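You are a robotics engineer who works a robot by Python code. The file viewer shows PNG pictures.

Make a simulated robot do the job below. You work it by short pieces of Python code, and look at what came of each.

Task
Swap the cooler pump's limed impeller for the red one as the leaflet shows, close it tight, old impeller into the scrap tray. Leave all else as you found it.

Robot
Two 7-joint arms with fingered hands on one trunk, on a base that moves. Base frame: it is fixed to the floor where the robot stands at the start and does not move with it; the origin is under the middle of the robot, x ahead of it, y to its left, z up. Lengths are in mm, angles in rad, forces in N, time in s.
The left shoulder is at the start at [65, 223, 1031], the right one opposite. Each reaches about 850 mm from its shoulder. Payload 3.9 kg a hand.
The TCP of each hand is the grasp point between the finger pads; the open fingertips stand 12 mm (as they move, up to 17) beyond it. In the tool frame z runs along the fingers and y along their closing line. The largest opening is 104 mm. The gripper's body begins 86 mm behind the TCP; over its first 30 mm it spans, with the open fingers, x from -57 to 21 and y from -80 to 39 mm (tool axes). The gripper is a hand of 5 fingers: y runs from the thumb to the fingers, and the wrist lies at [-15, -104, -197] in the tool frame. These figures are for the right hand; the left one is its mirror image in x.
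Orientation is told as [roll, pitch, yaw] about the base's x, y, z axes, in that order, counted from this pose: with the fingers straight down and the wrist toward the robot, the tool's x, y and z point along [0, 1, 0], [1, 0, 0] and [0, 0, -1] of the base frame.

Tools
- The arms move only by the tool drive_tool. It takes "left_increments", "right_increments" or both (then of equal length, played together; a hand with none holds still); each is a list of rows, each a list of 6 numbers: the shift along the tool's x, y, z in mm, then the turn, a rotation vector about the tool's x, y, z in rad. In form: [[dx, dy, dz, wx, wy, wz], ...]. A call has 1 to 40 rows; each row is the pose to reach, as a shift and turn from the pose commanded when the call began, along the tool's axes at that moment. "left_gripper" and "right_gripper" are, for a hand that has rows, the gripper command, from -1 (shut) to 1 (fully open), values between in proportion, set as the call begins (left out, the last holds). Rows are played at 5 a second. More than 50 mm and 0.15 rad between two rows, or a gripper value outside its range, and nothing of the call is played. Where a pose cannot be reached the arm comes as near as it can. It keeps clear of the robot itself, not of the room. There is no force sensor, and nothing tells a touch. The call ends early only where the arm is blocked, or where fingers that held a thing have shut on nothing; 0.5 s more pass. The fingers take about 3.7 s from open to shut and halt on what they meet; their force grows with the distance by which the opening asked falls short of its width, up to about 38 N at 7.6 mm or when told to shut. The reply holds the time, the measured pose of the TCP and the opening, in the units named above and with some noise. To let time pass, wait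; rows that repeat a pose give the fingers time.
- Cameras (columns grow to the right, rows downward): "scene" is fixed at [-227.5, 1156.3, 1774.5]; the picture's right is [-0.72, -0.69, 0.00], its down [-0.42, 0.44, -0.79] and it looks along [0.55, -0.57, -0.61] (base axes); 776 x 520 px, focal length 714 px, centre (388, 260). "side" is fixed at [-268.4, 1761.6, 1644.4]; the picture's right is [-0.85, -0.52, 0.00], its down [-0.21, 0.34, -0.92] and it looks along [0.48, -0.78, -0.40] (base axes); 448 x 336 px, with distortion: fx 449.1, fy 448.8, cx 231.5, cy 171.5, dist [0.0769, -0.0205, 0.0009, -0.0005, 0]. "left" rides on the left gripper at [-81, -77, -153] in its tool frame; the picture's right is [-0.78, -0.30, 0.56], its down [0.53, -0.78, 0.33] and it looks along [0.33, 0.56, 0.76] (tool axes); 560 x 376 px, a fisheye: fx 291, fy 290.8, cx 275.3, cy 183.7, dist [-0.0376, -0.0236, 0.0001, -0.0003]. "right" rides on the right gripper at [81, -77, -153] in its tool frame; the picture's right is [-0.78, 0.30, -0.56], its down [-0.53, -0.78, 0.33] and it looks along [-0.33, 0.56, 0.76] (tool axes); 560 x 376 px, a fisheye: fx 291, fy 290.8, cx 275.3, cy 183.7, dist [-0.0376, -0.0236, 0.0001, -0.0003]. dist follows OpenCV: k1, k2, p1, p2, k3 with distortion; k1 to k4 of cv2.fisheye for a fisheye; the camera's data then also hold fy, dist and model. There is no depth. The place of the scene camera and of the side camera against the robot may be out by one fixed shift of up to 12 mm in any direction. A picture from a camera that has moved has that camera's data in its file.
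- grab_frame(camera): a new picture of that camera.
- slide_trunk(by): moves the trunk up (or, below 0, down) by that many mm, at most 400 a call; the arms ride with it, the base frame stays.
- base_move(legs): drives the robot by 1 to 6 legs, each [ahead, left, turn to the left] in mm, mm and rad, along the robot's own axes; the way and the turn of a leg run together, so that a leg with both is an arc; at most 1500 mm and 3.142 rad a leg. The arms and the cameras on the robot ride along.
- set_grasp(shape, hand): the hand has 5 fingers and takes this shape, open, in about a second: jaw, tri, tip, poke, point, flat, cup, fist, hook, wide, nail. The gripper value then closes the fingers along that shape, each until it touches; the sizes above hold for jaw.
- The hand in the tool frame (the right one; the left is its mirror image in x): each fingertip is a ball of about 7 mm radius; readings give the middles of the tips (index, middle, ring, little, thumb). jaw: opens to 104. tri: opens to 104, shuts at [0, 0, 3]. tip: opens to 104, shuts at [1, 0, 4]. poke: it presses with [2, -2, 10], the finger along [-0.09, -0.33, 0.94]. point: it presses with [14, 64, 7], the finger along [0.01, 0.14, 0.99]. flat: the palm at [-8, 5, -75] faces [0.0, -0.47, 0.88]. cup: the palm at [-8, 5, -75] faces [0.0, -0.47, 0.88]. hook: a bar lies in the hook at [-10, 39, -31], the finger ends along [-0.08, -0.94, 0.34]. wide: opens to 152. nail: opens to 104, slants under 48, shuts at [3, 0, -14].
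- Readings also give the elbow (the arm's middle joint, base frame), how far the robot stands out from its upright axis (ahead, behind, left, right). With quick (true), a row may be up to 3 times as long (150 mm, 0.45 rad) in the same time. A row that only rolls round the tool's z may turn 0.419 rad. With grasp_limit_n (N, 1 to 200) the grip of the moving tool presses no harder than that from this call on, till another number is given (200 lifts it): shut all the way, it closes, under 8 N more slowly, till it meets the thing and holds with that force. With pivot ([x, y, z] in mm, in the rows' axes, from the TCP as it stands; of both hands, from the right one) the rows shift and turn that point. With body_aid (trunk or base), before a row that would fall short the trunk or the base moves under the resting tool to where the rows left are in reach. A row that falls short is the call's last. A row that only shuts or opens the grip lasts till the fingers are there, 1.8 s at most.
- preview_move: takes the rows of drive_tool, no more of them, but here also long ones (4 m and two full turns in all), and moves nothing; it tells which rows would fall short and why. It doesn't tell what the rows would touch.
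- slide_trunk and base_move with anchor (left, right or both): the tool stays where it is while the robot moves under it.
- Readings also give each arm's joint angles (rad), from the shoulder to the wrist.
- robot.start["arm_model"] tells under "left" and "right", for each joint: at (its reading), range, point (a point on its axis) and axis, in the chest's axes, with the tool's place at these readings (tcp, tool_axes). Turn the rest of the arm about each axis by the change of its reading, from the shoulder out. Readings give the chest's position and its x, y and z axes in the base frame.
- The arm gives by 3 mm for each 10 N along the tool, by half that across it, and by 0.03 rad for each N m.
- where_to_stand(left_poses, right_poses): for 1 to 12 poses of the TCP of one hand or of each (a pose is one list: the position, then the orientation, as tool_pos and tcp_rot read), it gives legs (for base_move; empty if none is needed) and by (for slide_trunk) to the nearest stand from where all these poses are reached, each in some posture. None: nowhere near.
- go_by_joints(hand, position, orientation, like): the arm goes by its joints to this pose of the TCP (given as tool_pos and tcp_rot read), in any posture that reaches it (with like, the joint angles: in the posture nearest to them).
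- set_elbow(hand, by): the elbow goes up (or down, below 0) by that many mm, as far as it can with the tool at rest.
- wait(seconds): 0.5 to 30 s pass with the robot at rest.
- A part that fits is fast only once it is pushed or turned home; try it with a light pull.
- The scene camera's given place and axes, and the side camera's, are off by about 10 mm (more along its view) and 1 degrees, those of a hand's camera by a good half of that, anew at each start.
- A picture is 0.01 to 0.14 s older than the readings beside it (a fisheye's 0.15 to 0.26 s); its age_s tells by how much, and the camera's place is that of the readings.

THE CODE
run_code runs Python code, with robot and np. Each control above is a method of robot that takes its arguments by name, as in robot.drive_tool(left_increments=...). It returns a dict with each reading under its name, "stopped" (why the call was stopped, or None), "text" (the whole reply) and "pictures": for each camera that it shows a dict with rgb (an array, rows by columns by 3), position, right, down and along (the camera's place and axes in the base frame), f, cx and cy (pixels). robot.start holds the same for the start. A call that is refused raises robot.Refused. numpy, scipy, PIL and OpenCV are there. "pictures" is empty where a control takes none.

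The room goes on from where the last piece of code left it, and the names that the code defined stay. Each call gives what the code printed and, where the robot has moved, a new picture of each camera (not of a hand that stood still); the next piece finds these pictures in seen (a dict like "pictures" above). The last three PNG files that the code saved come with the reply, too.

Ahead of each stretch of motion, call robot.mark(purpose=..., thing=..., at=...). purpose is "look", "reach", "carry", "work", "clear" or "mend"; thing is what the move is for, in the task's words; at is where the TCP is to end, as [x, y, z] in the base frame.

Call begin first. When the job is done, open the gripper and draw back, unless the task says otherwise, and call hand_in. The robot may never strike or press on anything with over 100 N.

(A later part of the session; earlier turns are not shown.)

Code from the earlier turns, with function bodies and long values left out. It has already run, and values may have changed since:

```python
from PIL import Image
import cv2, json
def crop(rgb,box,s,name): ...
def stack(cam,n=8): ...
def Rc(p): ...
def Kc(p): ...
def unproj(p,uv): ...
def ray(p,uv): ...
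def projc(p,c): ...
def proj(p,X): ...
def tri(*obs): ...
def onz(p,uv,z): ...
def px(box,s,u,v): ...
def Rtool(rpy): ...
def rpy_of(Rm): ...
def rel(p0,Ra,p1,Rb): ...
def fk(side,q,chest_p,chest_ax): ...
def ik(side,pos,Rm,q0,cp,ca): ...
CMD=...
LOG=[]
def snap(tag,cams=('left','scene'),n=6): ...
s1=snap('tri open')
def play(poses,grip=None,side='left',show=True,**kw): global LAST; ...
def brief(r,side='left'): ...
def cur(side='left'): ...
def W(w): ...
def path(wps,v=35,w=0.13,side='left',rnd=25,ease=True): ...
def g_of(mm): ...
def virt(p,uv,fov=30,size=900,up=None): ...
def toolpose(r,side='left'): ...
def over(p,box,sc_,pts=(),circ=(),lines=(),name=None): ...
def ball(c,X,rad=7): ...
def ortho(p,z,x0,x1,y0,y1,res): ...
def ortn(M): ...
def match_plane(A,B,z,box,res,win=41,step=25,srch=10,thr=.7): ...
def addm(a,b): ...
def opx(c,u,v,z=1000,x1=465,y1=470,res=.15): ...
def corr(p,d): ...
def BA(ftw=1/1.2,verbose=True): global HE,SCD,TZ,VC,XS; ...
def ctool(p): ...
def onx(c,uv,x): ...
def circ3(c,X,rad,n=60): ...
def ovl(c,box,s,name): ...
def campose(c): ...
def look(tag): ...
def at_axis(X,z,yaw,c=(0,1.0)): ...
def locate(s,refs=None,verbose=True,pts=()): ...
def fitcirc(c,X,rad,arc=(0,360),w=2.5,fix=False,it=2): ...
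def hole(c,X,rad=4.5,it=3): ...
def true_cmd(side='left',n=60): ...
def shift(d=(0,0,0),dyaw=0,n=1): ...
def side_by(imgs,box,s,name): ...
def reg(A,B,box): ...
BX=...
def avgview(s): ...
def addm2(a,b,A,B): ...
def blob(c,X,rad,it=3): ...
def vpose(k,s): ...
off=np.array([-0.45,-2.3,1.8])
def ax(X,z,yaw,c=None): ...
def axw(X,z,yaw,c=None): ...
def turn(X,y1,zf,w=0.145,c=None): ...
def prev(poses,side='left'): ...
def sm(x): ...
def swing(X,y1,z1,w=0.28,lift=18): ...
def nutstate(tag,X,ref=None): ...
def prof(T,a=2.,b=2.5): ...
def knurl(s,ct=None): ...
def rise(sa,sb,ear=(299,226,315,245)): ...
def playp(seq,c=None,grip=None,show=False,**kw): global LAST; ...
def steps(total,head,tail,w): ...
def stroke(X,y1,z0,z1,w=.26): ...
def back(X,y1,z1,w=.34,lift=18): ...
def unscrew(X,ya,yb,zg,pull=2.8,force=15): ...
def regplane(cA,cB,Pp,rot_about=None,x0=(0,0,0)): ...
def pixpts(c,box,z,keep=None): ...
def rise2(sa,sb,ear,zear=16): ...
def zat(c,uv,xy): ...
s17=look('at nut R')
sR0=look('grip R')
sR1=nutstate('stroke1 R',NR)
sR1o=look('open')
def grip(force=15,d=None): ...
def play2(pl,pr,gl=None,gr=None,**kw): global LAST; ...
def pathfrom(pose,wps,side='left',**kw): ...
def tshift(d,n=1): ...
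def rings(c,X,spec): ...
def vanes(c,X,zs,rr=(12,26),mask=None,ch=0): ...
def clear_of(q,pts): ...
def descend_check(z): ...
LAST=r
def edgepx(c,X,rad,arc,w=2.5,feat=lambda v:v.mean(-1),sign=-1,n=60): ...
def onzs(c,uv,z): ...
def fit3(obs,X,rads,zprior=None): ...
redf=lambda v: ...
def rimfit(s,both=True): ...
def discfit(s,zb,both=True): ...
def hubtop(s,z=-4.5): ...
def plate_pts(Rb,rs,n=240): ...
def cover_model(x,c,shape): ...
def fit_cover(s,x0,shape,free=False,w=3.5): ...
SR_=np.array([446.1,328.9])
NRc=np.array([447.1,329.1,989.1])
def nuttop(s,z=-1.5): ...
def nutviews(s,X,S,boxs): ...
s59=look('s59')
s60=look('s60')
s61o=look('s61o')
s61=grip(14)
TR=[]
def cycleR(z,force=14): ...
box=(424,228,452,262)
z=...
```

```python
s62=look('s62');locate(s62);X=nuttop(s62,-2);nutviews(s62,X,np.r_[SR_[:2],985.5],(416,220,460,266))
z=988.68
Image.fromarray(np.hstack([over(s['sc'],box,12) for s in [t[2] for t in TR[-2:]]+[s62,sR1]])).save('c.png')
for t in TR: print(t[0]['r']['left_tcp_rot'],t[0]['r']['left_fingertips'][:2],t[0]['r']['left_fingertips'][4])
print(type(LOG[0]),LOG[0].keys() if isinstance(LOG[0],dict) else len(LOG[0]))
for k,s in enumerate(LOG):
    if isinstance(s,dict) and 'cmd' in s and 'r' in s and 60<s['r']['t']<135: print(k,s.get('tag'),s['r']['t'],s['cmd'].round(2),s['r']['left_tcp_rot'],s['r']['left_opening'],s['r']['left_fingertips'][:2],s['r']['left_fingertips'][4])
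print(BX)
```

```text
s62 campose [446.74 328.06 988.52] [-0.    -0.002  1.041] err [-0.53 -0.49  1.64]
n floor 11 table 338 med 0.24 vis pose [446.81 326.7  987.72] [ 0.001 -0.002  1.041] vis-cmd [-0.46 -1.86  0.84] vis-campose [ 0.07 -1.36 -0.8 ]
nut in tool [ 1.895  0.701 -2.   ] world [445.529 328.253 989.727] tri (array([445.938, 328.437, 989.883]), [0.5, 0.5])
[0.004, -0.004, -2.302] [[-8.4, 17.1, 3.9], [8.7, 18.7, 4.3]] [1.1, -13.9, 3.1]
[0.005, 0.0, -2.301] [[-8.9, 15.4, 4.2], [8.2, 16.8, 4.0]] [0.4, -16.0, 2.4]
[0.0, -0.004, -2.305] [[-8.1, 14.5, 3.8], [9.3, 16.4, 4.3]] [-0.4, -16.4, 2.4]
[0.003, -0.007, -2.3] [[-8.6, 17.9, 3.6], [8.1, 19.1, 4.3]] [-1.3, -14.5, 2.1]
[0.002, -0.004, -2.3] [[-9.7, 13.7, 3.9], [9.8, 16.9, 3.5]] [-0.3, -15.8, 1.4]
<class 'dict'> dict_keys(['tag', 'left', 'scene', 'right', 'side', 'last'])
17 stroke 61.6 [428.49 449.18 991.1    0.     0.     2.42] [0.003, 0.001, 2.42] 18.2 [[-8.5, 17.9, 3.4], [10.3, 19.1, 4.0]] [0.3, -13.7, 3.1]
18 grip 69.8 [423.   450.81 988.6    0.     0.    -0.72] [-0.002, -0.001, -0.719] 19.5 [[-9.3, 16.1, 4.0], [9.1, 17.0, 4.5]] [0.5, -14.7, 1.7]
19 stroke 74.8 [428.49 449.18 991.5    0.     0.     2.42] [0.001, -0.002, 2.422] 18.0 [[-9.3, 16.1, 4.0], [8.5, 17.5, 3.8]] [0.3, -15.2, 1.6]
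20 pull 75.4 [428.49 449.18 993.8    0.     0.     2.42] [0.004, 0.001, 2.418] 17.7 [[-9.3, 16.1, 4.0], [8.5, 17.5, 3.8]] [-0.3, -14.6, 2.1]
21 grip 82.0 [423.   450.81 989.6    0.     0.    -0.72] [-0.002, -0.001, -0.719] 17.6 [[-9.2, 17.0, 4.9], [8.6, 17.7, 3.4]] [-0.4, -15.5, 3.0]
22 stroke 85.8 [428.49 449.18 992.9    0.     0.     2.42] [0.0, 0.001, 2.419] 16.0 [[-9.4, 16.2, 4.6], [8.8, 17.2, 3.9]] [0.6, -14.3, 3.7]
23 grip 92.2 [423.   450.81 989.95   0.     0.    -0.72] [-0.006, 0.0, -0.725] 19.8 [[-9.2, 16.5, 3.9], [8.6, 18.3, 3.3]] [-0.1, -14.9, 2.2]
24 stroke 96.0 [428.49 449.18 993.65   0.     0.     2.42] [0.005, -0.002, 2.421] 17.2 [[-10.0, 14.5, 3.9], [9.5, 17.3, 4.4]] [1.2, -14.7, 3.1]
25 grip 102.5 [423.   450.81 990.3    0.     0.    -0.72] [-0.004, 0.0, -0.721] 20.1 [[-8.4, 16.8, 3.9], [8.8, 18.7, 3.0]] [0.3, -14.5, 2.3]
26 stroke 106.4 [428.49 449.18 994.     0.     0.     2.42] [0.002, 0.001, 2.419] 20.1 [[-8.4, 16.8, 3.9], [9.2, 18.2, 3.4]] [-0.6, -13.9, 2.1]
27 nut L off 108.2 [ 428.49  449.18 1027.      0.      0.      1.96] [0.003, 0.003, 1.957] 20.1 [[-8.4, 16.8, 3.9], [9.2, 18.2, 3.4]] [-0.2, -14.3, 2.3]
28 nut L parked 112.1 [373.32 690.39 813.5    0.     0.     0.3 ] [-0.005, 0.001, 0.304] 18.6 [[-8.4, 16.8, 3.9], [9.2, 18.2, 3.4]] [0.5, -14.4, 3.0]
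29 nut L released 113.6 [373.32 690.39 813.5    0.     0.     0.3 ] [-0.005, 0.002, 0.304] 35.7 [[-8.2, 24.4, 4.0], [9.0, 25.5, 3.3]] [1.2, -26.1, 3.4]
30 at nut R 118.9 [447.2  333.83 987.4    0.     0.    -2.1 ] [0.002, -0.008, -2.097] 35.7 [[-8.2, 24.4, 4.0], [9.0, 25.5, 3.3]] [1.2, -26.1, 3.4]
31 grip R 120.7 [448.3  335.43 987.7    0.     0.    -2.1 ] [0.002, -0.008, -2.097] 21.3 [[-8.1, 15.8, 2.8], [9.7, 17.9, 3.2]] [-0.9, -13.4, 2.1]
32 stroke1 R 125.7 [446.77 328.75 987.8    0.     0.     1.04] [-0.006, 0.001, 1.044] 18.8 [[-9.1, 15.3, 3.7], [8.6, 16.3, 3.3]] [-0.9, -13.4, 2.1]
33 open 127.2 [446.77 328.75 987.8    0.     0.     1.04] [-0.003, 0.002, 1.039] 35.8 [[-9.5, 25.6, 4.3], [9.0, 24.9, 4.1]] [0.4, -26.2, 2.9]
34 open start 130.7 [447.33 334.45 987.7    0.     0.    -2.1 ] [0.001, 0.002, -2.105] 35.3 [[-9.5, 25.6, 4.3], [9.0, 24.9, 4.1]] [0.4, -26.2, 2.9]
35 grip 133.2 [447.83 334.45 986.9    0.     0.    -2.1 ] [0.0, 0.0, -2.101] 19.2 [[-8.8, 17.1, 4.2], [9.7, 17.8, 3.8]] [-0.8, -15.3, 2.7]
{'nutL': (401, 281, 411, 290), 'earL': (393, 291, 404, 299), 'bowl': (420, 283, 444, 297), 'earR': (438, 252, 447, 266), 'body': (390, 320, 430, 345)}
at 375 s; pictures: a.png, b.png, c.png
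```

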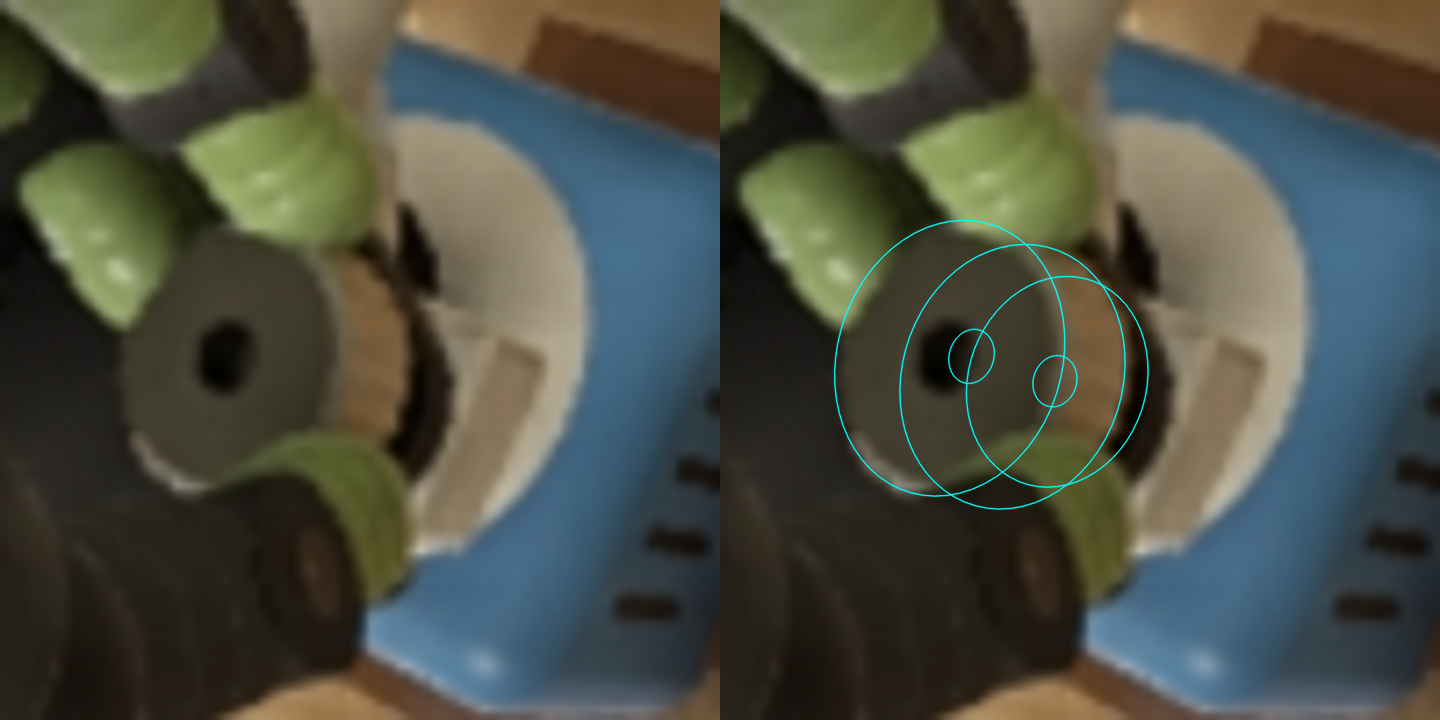

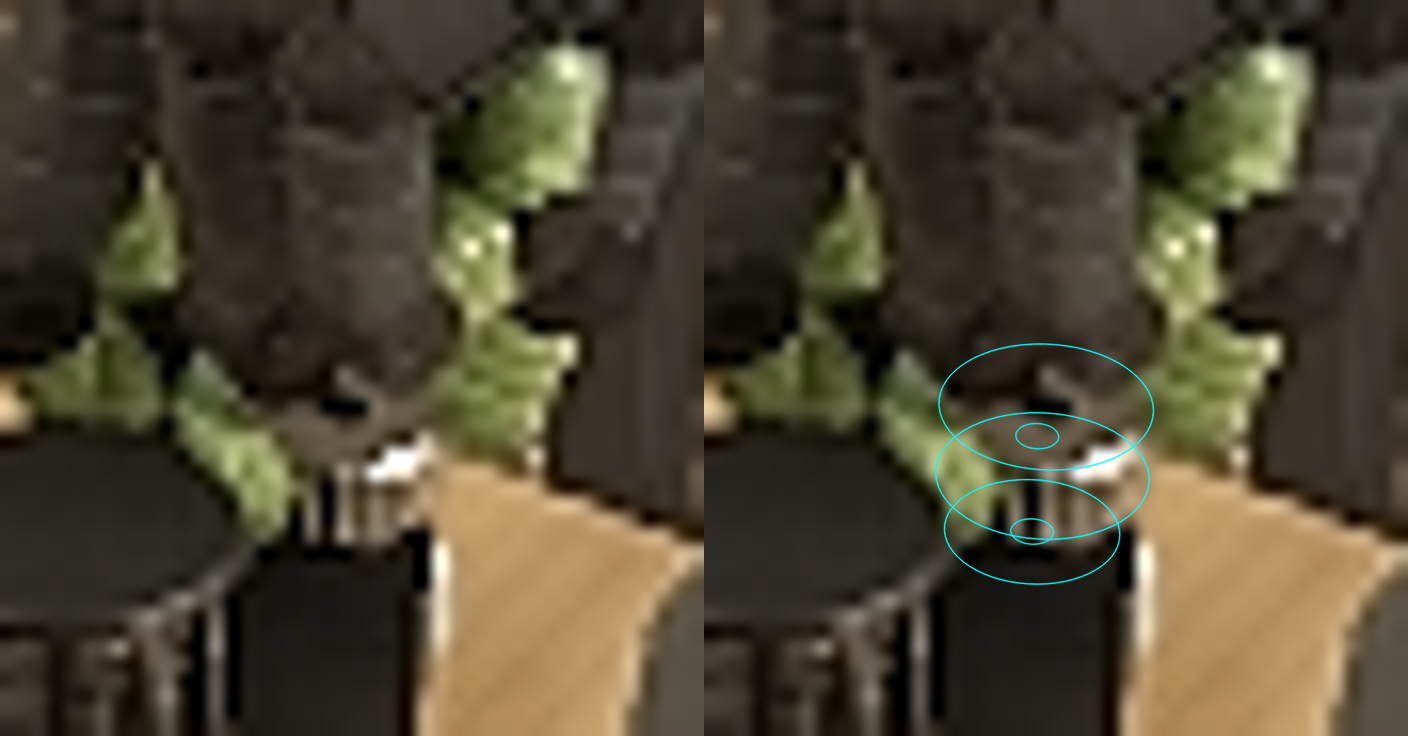

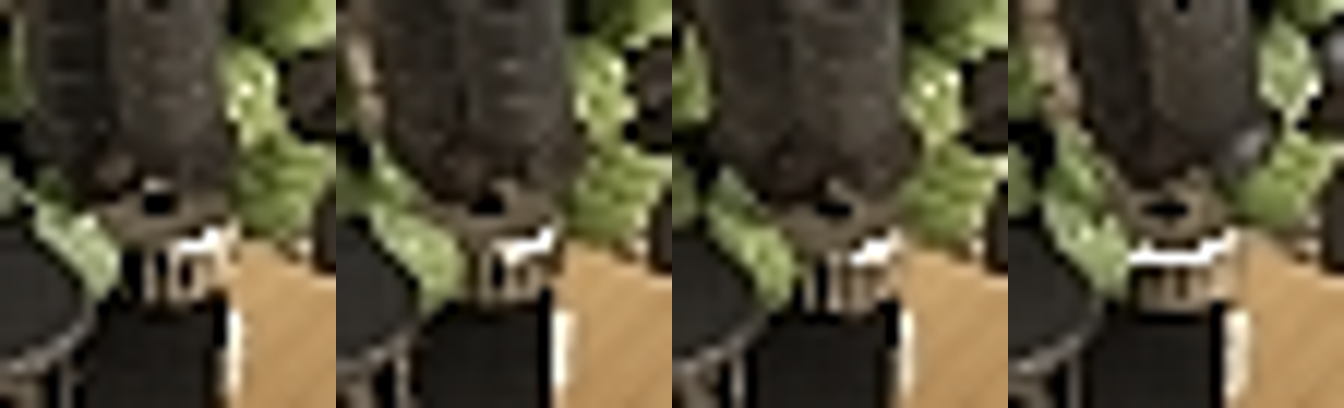

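```python
def grip(force=15,d=None):
    if d is None: r=play(shift(),grip=-1,grasp_limit_n=force,show=False)
    else: r=play(shift(d)*7,grip=-1,grasp_limit_n=force,show=False)
    sg=look('grip');locate(sg,verbose=False);print('  pv',sg['pv'],'open',r['left_opening'],'nut in tool',hole(sg['ct'],[1.2,2.5,-1]),r['left_fingertips'][:2],r['left_fingertips'][4]);assert r['left_opening']>12;return sg
cR=np.array([1.9,.7])
P0=CMD['left'][0]+off+CMD['left'][1]@np.r_[cR,0];print(P0)
sq=stroke(NRc,-2.1,0,0,w=.22);P1=np.r_[447.3,329.1,987.8]
sq=[(P0+(P1-P0)*min(1,(1.04-y)/1.5),y) for P,y in sq]
r=playp(sq,c=cR,show=True)
s63=look('s63');locate(s63);print(hole(s63['ct'],[1.2,2.5,-1.5]))
Image.fromarray(np.hstack([over(s['ct'],(235,200,315,280),7) for s in [TR[-1][0],s63,sR0]])).save('a.png')
Image.fromarray(np.hstack([over(s['ct'],(230,160,500,360),3) for s in [s63,sR0]])).save('b.png')
```

```text
[445.534 327.816 988.68 ]
t 379.1 pos [448.0, 331.0, 987.4] rot [0.012, -0.006, -2.098] cmd [446.5 333.  986. ] [ 0.   0.  -2.1] open 12.9
   tips [[-10.1, 13.4, 3.4], [7.8, 14.9, 4.4], [25.8, -4.9, -65.3], [36.2, -4.8, -69.6], [-4.4, -15.4, 2.5]] q [2.288, 1.044, -1.845, 1.403, 2.464, -1.845, -1.583]
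s63 campose [445.2  329.62 987.41] [ 0.012 -0.008 -2.099] err [-1.27 -3.35  1.41]
n floor 286 table 52 med 0.11 vis pose [445.12 330.15 986.62] [ 0.009 -0.013 -2.091] vis-cmd [-1.34 -2.82  0.62] vis-campose [-0.07  0.53 -0.79]
[ 1.322  0.822 -1.5  ]
at 379 s; pictures: scene, left, side, a.png, b.png
```

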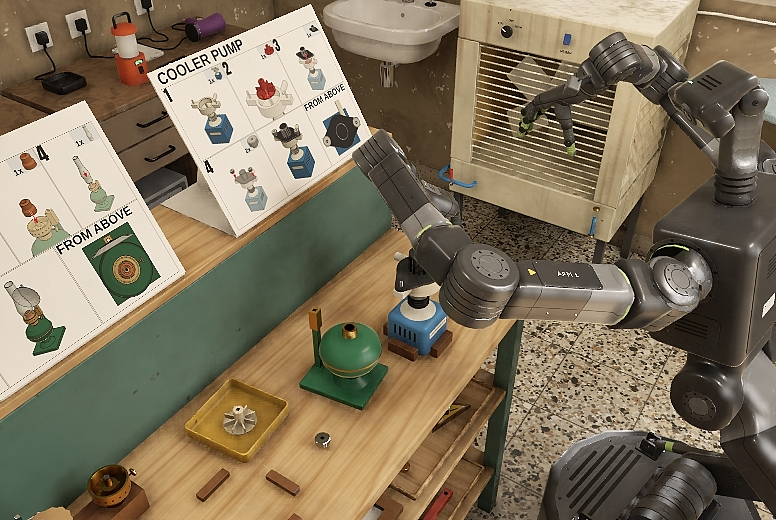

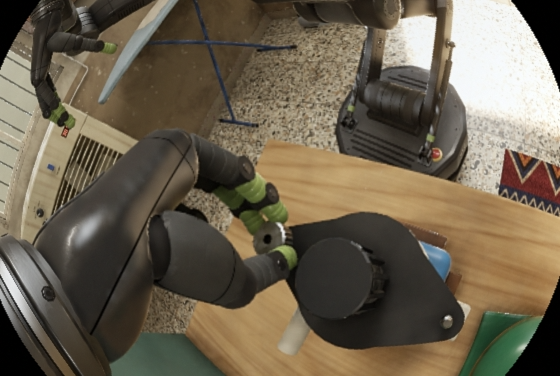

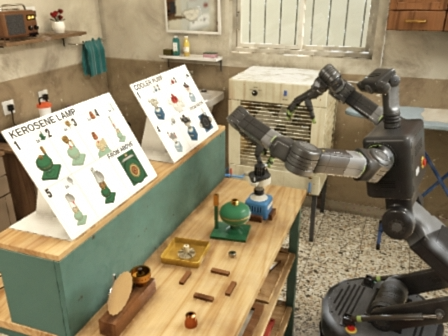

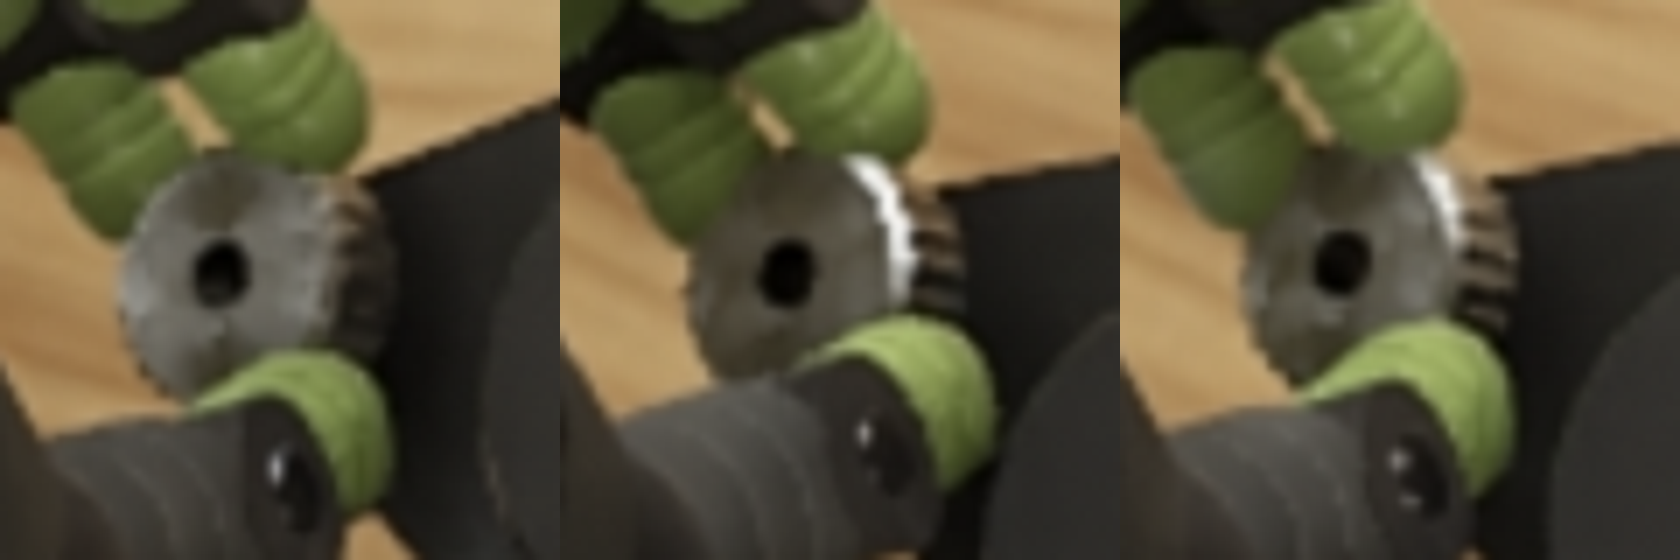

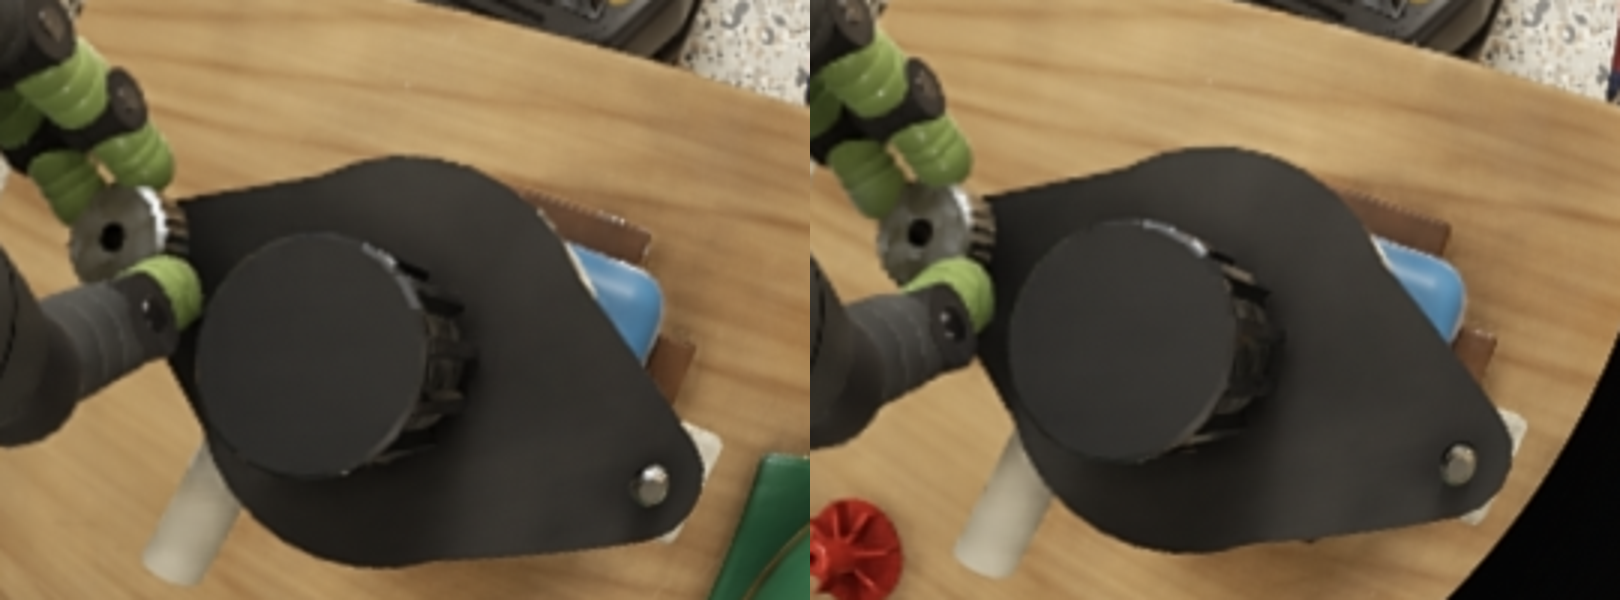

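```python
for k in ('earL','body'):
    print(k,[np.round(reg(s1['scene']['rgb'],s['scene']['rgb'],BX[k]),2) for s in (sR0,s60,TR[-1][0],s62,s63)])
for nm,s in (('sR0',sR0),('s17',s17),('s60',s60),('TR',TR[-1][0]),('s63',s63)):
    print(nm,hole(s['cv'],[446.2,328.8,989.2]))
def studL(s):
    o=ortho(s['cv'],985.5,410,440,432,462,.1);return o
Image.fromarray(np.hstack([studL(s) for s in (s17,sR0,s60,TR[-1][0],s63)])).save('a.png')
Image.fromarray(np.hstack([over(s['sc'],(380,245,460,365),6) for s in [sR0,TR[-1][0],s63]])).save('b.png')
Image.fromarray(np.vstack([knurl(s) for s in (sR0,s63)])).resize((1040,312)).save('c.png')
```

```text
Traceback (most recent call last):
  File "code87", line 2, in <module>
    print(k,[np.round(reg(s1['scene']['rgb'],s['scene']['rgb'],BX[k]),2) for s in (sR0,s60,TR[-1][0],s62,s63)])
             ~~~~~~~~^^^^^^^^^^^^^^^^^^^^^^^^^^^^^^^^^^^^^^^^^^^^^^^^^^^
ValueError: setting an array element with a sequence. The requested array has an inhomogeneous shape after 1 dimensions. The detected shape was (2,) + inhomogeneous part.
at 379 s; pictures: none, as the robot has not moved
```

```python
for k in ('earL','body'):
    print(k,[reg(s1['scene']['rgb'],s['scene']['rgb'],BX[k]) for s in (sR0,s60,TR[-1][0],s62,s63)])
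for nm,s in (('sR0',sR0),('s17',s17),('s60',s60),('TR',TR[-1][0]),('s63',s63)):
    print(nm,hole(s['cv'],[446.2,328.8,989.2]))
def studL(s):
    o=ortho(s['cv'],985.5,410,440,432,462,.1);return o
Image.fromarray(np.hstack([studL(s) for s in (s17,sR0,s60,TR[-1][0],s63)])).save('a.png')
Image.fromarray(np.hstack([over(s['sc'],(380,245,460,365),6) for s in [sR0,TR[-1][0],s63]])).save('b.png')
Image.fromarray(np.vstack([knurl(s) for s in (sR0,s63)])).resize((1040,312)).save('c.png')
```

```text
earL [(array([-0.62,  0.26]), np.float64(0.2)), (array([0.28, 0.35]), np.float64(0.17)), (array([-0.69,  0.07]), np.float64(0.27)), (array([-0.83, -0.26]), np.float64(0.17)), (array([-1.23, -0.16]), np.float64(0.16))]
body [(array([-0.64,  0.12]), np.float64(0.12)), (array([0.22, 0.31]), np.float64(0.15)), (array([-0.62,  0.02]), np.float64(0.13)), (array([-0.67,  0.02]), np.float64(0.12)), (array([-0.71,  0.05]), np.float64(0.11))]
sR0 [446.927 329.393 989.2  ]
s17 [446.099 329.107 989.2  ]
s60 [446.105 326.282 989.2  ]
TR [447.268 328.079 989.2  ]
s63 [445.599 329.58  989.2  ]
at 379 s; pictures: a.png, b.png, c.png
```

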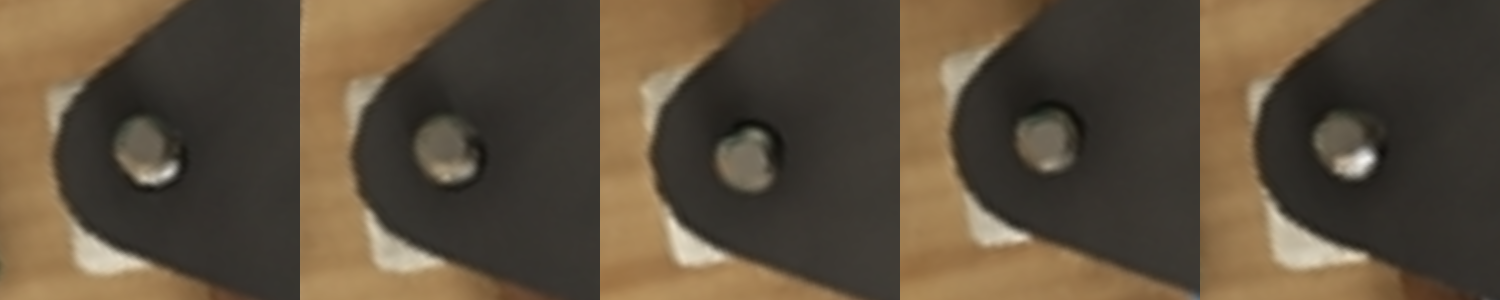

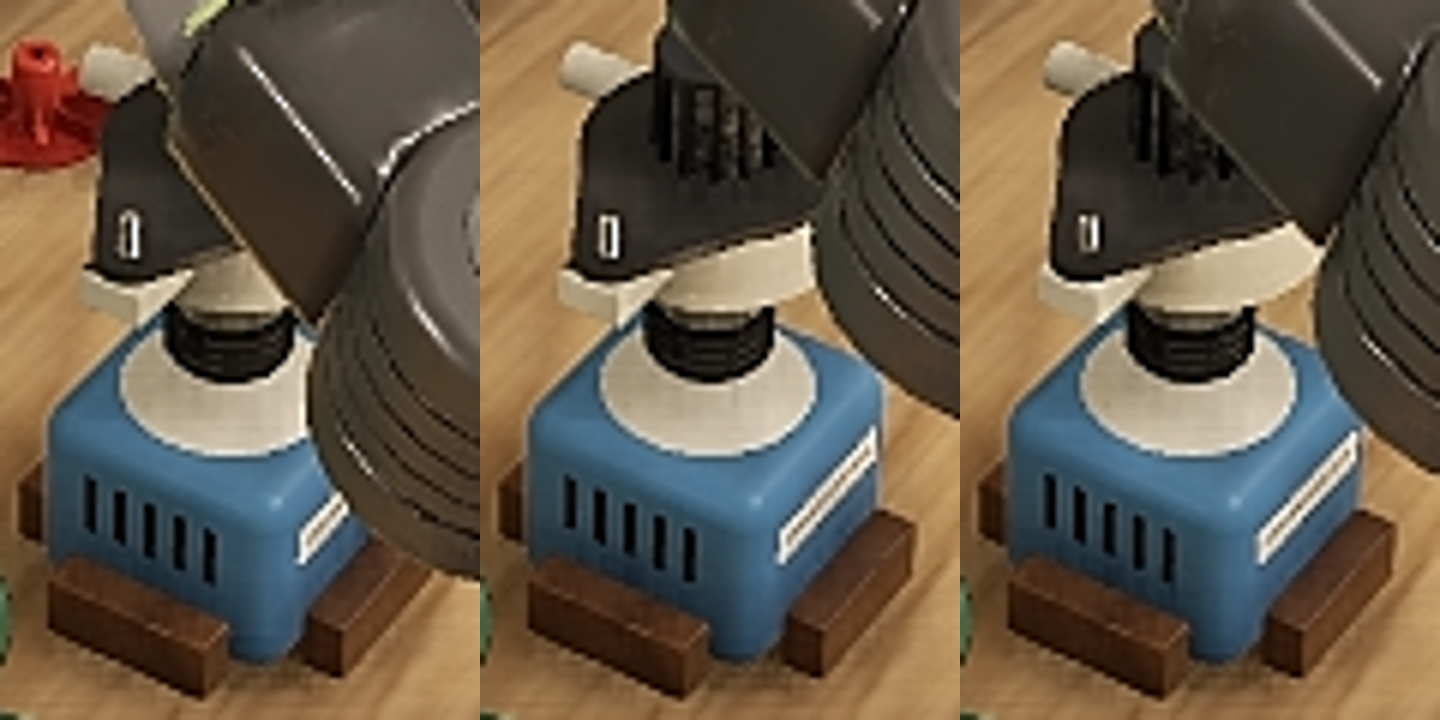

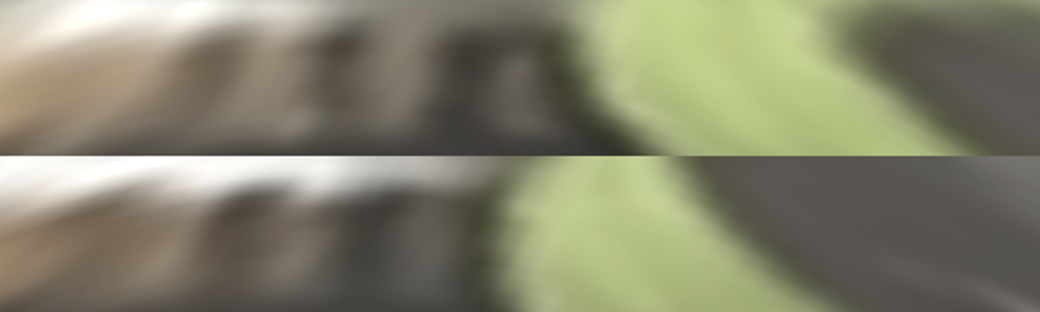

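```python
sq=[(P1,y) for y in (-2.16,-2.24,-2.295,-2.3)]
r=playp(sq,c=cR,show=True)
s64=look('s64');locate(s64);print(hole(s64['ct'],[1.2,2.5,-1.5]))
Image.fromarray(np.hstack([over(s['ct'],(235,200,315,280),9) for s in [s63,s64]])).save('a.png')
def knurlw(s,X0,a0,a1,ztop=989.2):
    c=s['cv'];X=hole(c,np.r_[X0[:2],ztop]);t=np.radians(np.linspace(a0,a1,int(abs(a1-a0)*4)));zz=np.linspace(1,-12,78)
    T,Z=np.meshgrid(t,zz);Pp=X+np.c_[12.5*np.cos(T.ravel()),12.5*np.sin(T.ravel()),Z.ravel()]
    m=proj(c,Pp).reshape(T.shape+(2,)).astype(np.float32);o=cv2.remap(s['left']['rgb'],m[...,0],m[...,1],cv2.INTER_CUBIC).astype(float)
    return np.clip((o/255)**.6*300,0,255).astype(np.uint8)
d=s64['cv']['position']-NRc;print(np.degrees(np.arctan2(d[1],d[0])))
Image.fromarray(np.vstack([knurl(s) for s in (s63,s64)])).resize((1040,312)).save('b.png')
a=np.degrees(np.arctan2(d[1],d[0]))
Image.fromarray(np.vstack([knurlw(s,NRc,a+75,a-55) for s in (s17,sR0,s63,s64)])).resize((1040,624)).save('c.png')
for k in ('earL','body'):
    print(k,[reg(s1['scene']['rgb'],s['scene']['rgb'],BX[k]) for s in (s63,s64)])
```

```text
t 380.2 pos [446.2, 331.7, 988.1] rot [0.01, -0.004, -2.297] cmd [446.8 333.2 986. ] [ 0.   0.  -2.3] open 12.9
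   tips [[-10.1, 13.4, 3.4], [7.8, 14.9, 4.4], [25.8, -4.9, -65.3], [36.2, -4.8, -69.6], [-4.4, -15.4, 2.5]] q [2.251, 0.988, -1.815, 1.358, 2.45, -1.955, -1.738]
s64 campose [445.34 329.88 987.06] [ 0.014 -0.006 -2.297] err [-1.46 -3.31  1.06]
n floor 222 table 57 med 0.16 vis pose [445.76 330.19 987.61] [ 0.01  -0.009 -2.287] vis-cmd [-1.04 -3.    1.61] vis-campose [0.41 0.3  0.54]
[ 1.374  0.892 -1.5  ]
97.85883976937657
earL [(array([-1.23, -0.16]), np.float64(0.16)), (array([-1.09, -0.08]), np.float64(0.2))]
body [(array([-0.71,  0.05]), np.float64(0.11)), (array([-0.72,  0.07]), np.float64(0.13))]
at 380 s; pictures: scene, left, side, a.png, b.png, c.png
```

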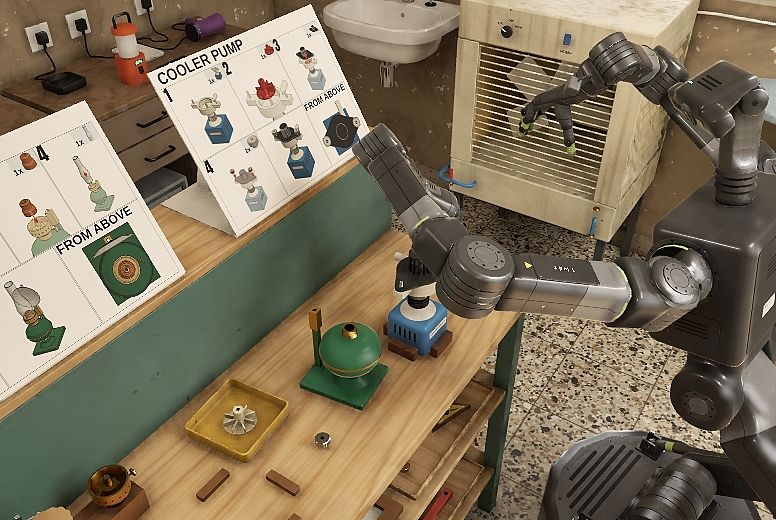

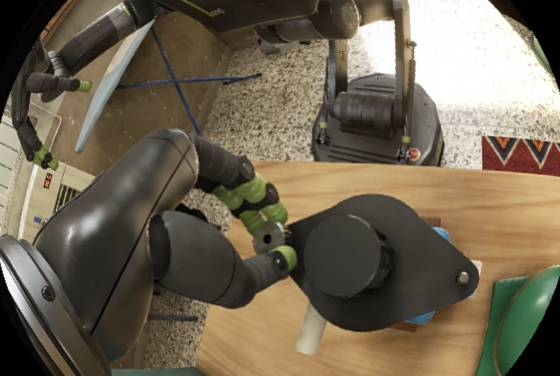

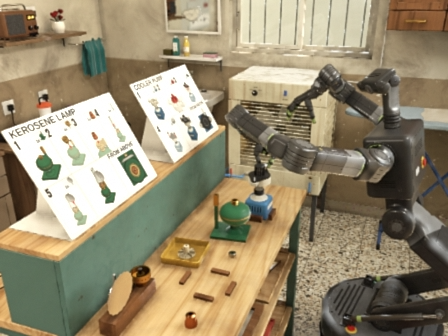

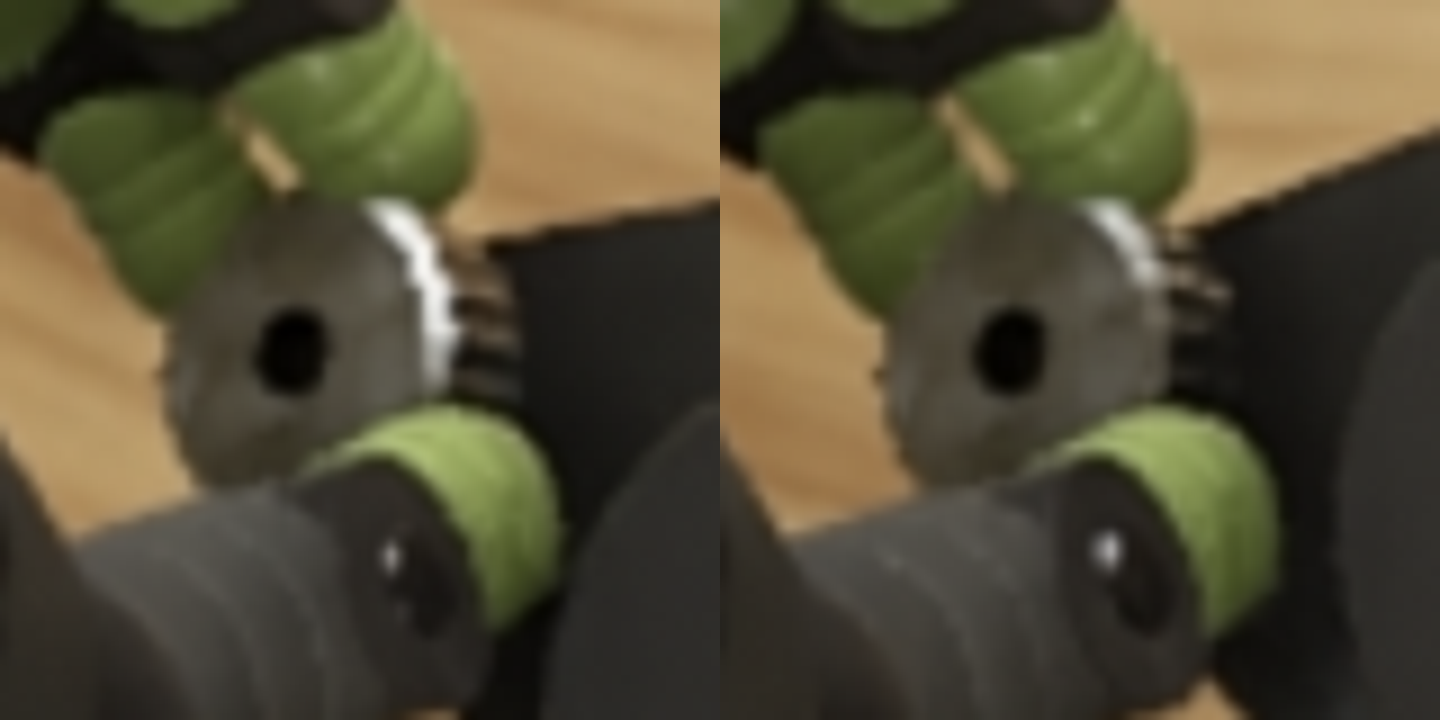

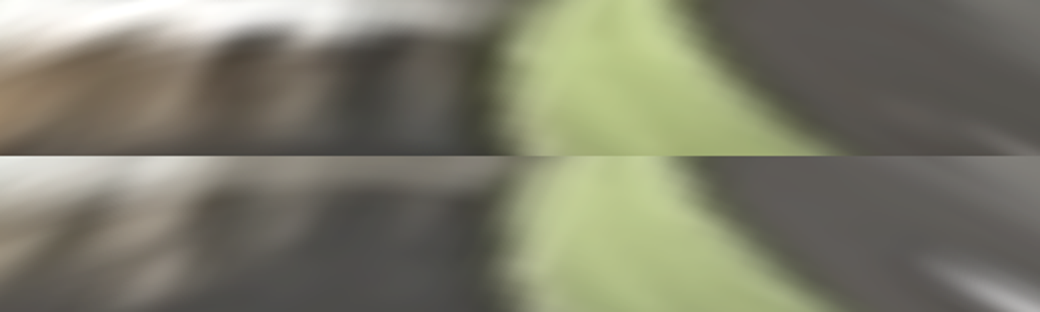

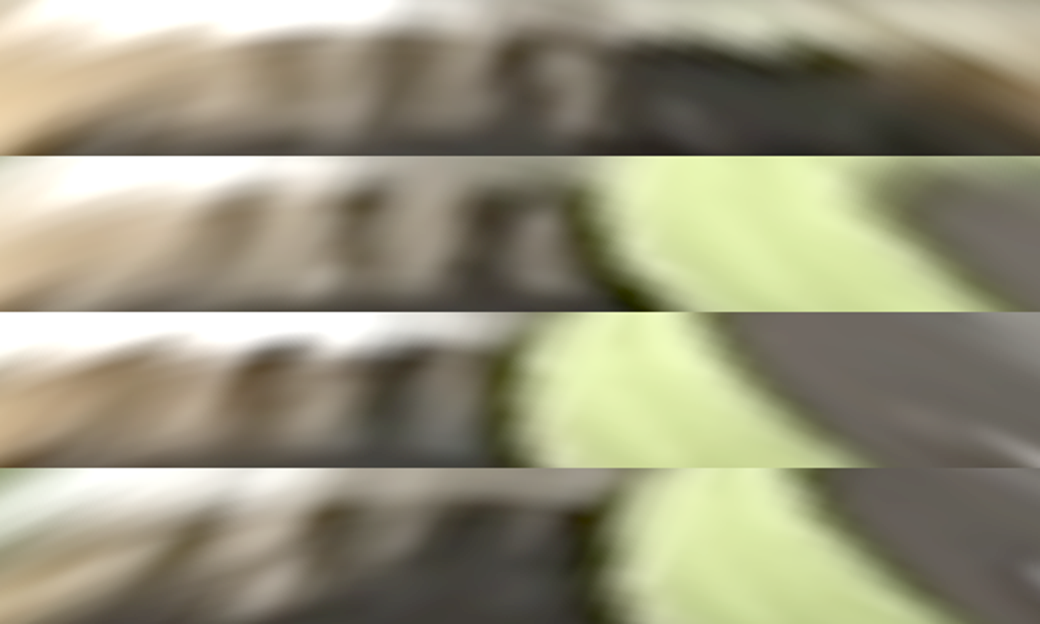

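```python
play(shift([0,0,1.]),grip=g_of(35),show=False)
playp(back(NRc,1.04,988.8))
s65o=look('s65o');locate(s65o,verbose=False);nuttop(s65o,-.5)
s65=grip(24);nuttop(s65,-1)
cR=hole(s65['ct'],[1.2,2.5,-1])[:2]
P0=CMD['left'][0]+off+CMD['left'][1]@np.r_[cR,0];print(cR,P0)
P1=P0+[0,0,-.3]
sq=[(P1,1.04-a) for a in (.06,.18,.32,.46,.6,.72,.78,.785)]
r=playp(sq,c=cR,show=True)
s66=look('s66');locate(s66,verbose=False);nuttop(s66,-1)
Image.fromarray(np.hstack([over(s['ct'],(235,200,315,280),7) for s in [s65o,s65,s66]])).save('a.png')
Image.fromarray(np.hstack([over(s['sc'],box,16) for s in [s65o,s65,s66]])).save('b.png')
Image.fromarray(np.vstack([knurl(s) for s in (s65o,s65,s66)])).resize((1040,468)).save('c.png')
for k in ('earL','body'):
    print(k,[reg(s1['scene']['rgb'],s['scene']['rgb'],BX[k]) for s in (s65o,s65,s66)])
```

```text
s65o campose [446.69 327.26 987.18] [ 0.004 -0.005  1.038] err [-0.58 -1.29  0.18]
nut in tool [ 1.685  1.717 -0.5  ] world [445.887 329.164 988.531] tri (array([446.   , 328.312, 989.566]), [0.2, 0.2])
grip campose [447.62 326.44 988.38] [ 0.003 -0.006  1.04 ] err [ 0.36 -2.11  1.38]
  pv [446.809 326.41  987.798] open 13.9 nut in tool [ 2.518  0.999 -1.   ] [[-7.5, 13.9, 5.2], [9.4, 16.0, 4.0]] [-1.2, -14.9, 2.5]
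nut in tool [ 2.518  0.999 -1.   ] world [445.146 328.541 988.812] tri (array([445.488, 328.478, 989.177]), [0.3, 0.3])
[2.518 0.999] [445.153 328.386 988.8  ]
t 387.6 pos [443.9, 327.8, 988.7] rot [0.002, 0.003, 0.265] cmd [445.3 328.  986.7] [0.    0.    0.255] open 12.4
   tips [[-9.4, 13.5, 5.4], [11.3, 13.7, 3.3], [24.8, -4.4, -65.3], [36.9, -5.2, -69.9], [-3.8, -14.2, 2.9]] q [2.608, 1.283, -1.934, 2.182, 1.431, -1.532, 1.112]
s66 campose [444.38 327.61 987.82] [0.002 0.002 0.264] err [-0.89 -0.39  1.12]
nut in tool [ 0.806  1.521 -1.   ] world [444.877 327.541 988.781] tri (array([444.737, 327.459, 988.785]), [0.1, 0.1])
earL [(array([-0.85, -0.28]), np.float64(0.22)), (array([-0.88, -0.28]), np.float64(0.18)), (array([-1.63, -0.79]), np.float64(0.2))]
body [(array([-0.69,  0.03]), np.float64(0.11)), (array([-0.67,  0.03]), np.float64(0.12)), (array([-0.65, -0.07]), np.float64(0.11))]
at 388 s; pictures: scene, left, side, a.png, b.png, c.png
```

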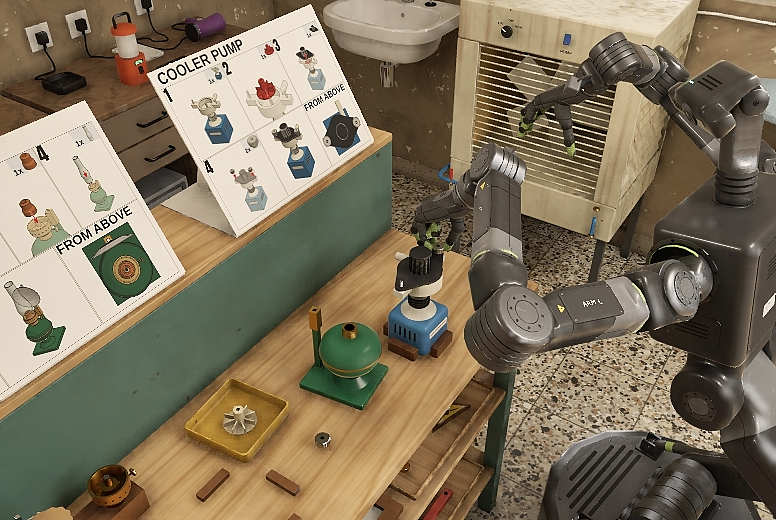

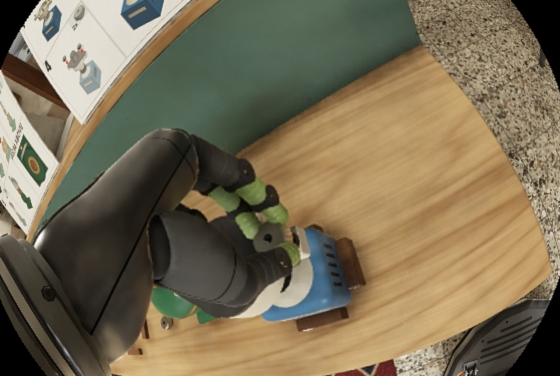

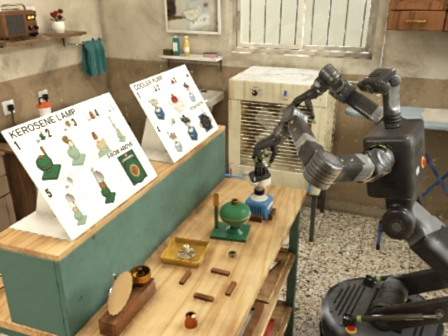

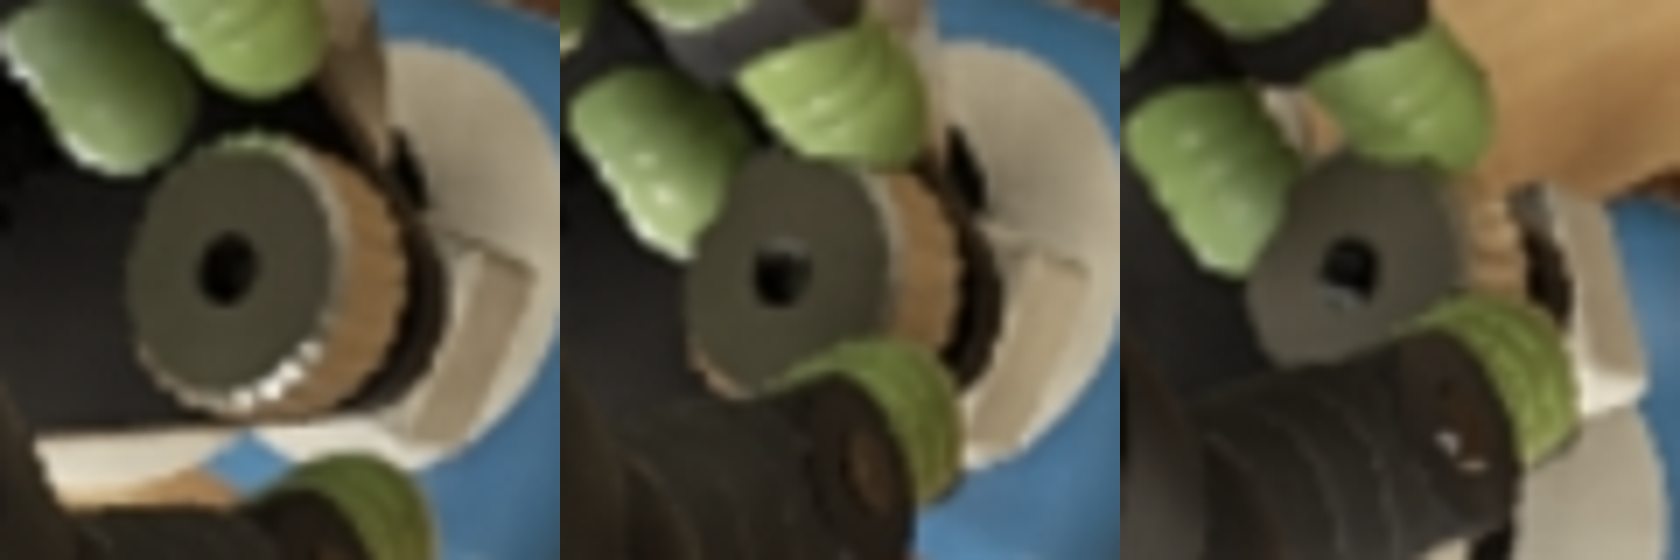

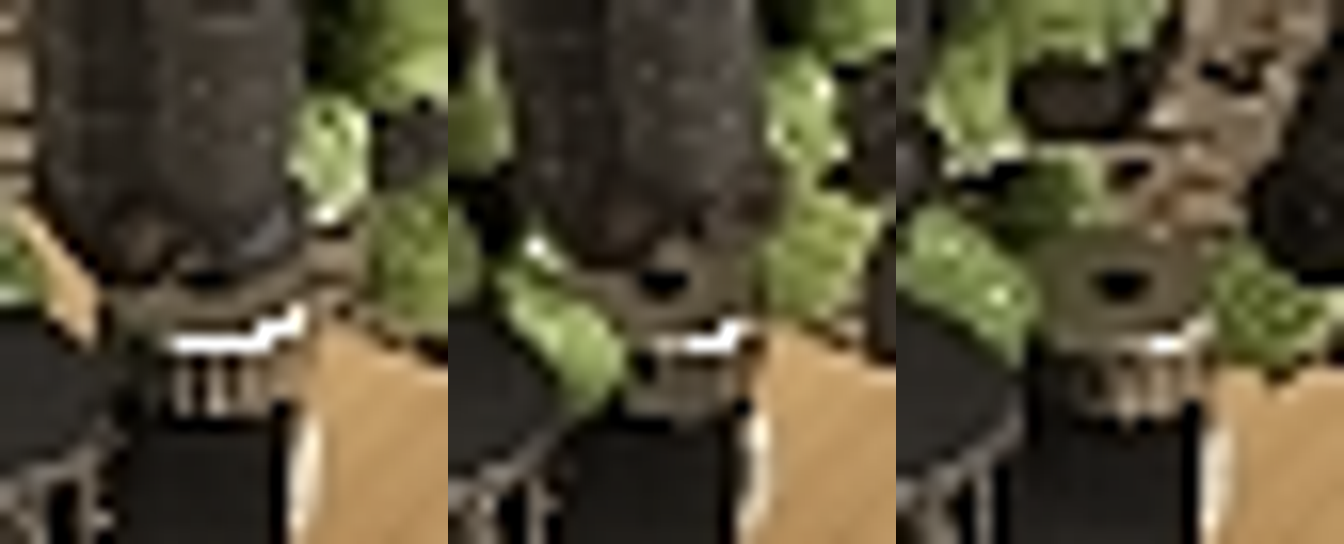

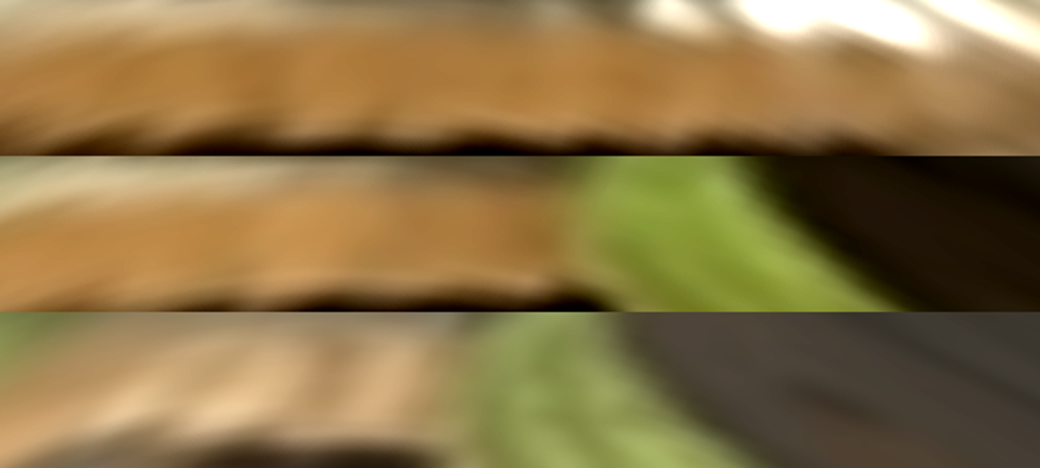

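```python
def avgframe(cam,n=6):
    ims=[]
    for i in range(n):
        g=robot.grab_frame(camera=cam);ims.append(g['pictures'][cam]['rgb'].astype(float))
    return np.mean(ims,0)
def big(im,b,k,gam=1.):
    a=im[b[1]:b[3],b[0]:b[2]].astype(np.float32);a=cv2.resize(a,None,fx=k,fy=k,interpolation=cv2.INTER_CUBIC)
    return (np.clip(a/255,0,1)**gam*255).astype(np.uint8)
A0=avgframe('scene');H0=avgframe('left')
y0=cur()[5]
r=playp([(P1,y0-a) for a in (.08,.22,.36,.46,.471)],c=cR,show=True)
s67=look('s67');locate(s67,verbose=False);nuttop(s67,-1)
A1=avgframe('scene');H1=avgframe('left')
bx=(426,238,450,260)
Image.fromarray(np.hstack([big(A0,bx,30,.7),big(A1,bx,30,.7)])).save('b.png')
Image.fromarray(np.hstack([big(H0,(235,200,315,280),9,.7),big(H1,(235,200,315,280),9,.7)])).save('a.png')
Image.fromarray(np.vstack([knurl(s) for s in (s66,s67)])).resize((1040,312)).save('c.png')
print(A0[250:254,431:445].mean((0,2)).round());print(A1[250:254,431:445].mean((0,2)).round())
for k in ('earL','body'):
    print(k,[reg(s1['scene']['rgb'],s['scene']['rgb'],BX[k]) for s in (s66,s67)])
```

```text
t 389.0 pos [443.3, 324.1, 989.3] rot [0.002, -0.002, -0.213] cmd [444.1 328.4 986.7] [ 0.     0.    -0.216] open 13.1
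   tips [[-8.7, 8.8, 2.6], [9.5, 18.4, 3.8], [24.8, -4.4, -65.3], [36.9, -5.2, -69.9], [2.0, -16.0, 1.8]] q [2.552, 1.393, -1.871, 2.11, 1.609, -1.342, 0.527]
s67 campose [442.82 325.07 988.82] [ 0.002 -0.004 -0.21 ] err [-1.27 -3.38  2.12]
nut in tool [ 6.201  1.583 -1.   ] world [445.043 329.212 989.191] tri (array([445.52 , 329.365, 989.23 ]), [0.4, 0.4])
[ 57.   4.  18.  19.  34.  36.  70.  95.  90. 126.  87.  89.  81. 129.]
[  5.  28.   2.  62.  13. 108.  18. 120.  75.  90.  66.  80.  82.  77.]
earL [(array([-1.63, -0.79]), np.float64(0.2)), (array([-1.76,  0.1 ]), np.float64(0.26))]
body [(array([-0.65, -0.07]), np.float64(0.11)), (array([-0.79,  0.  ]), np.float64(0.12))]
at 389 s; pictures: scene, left, side, b.png, a.png, c.png
```

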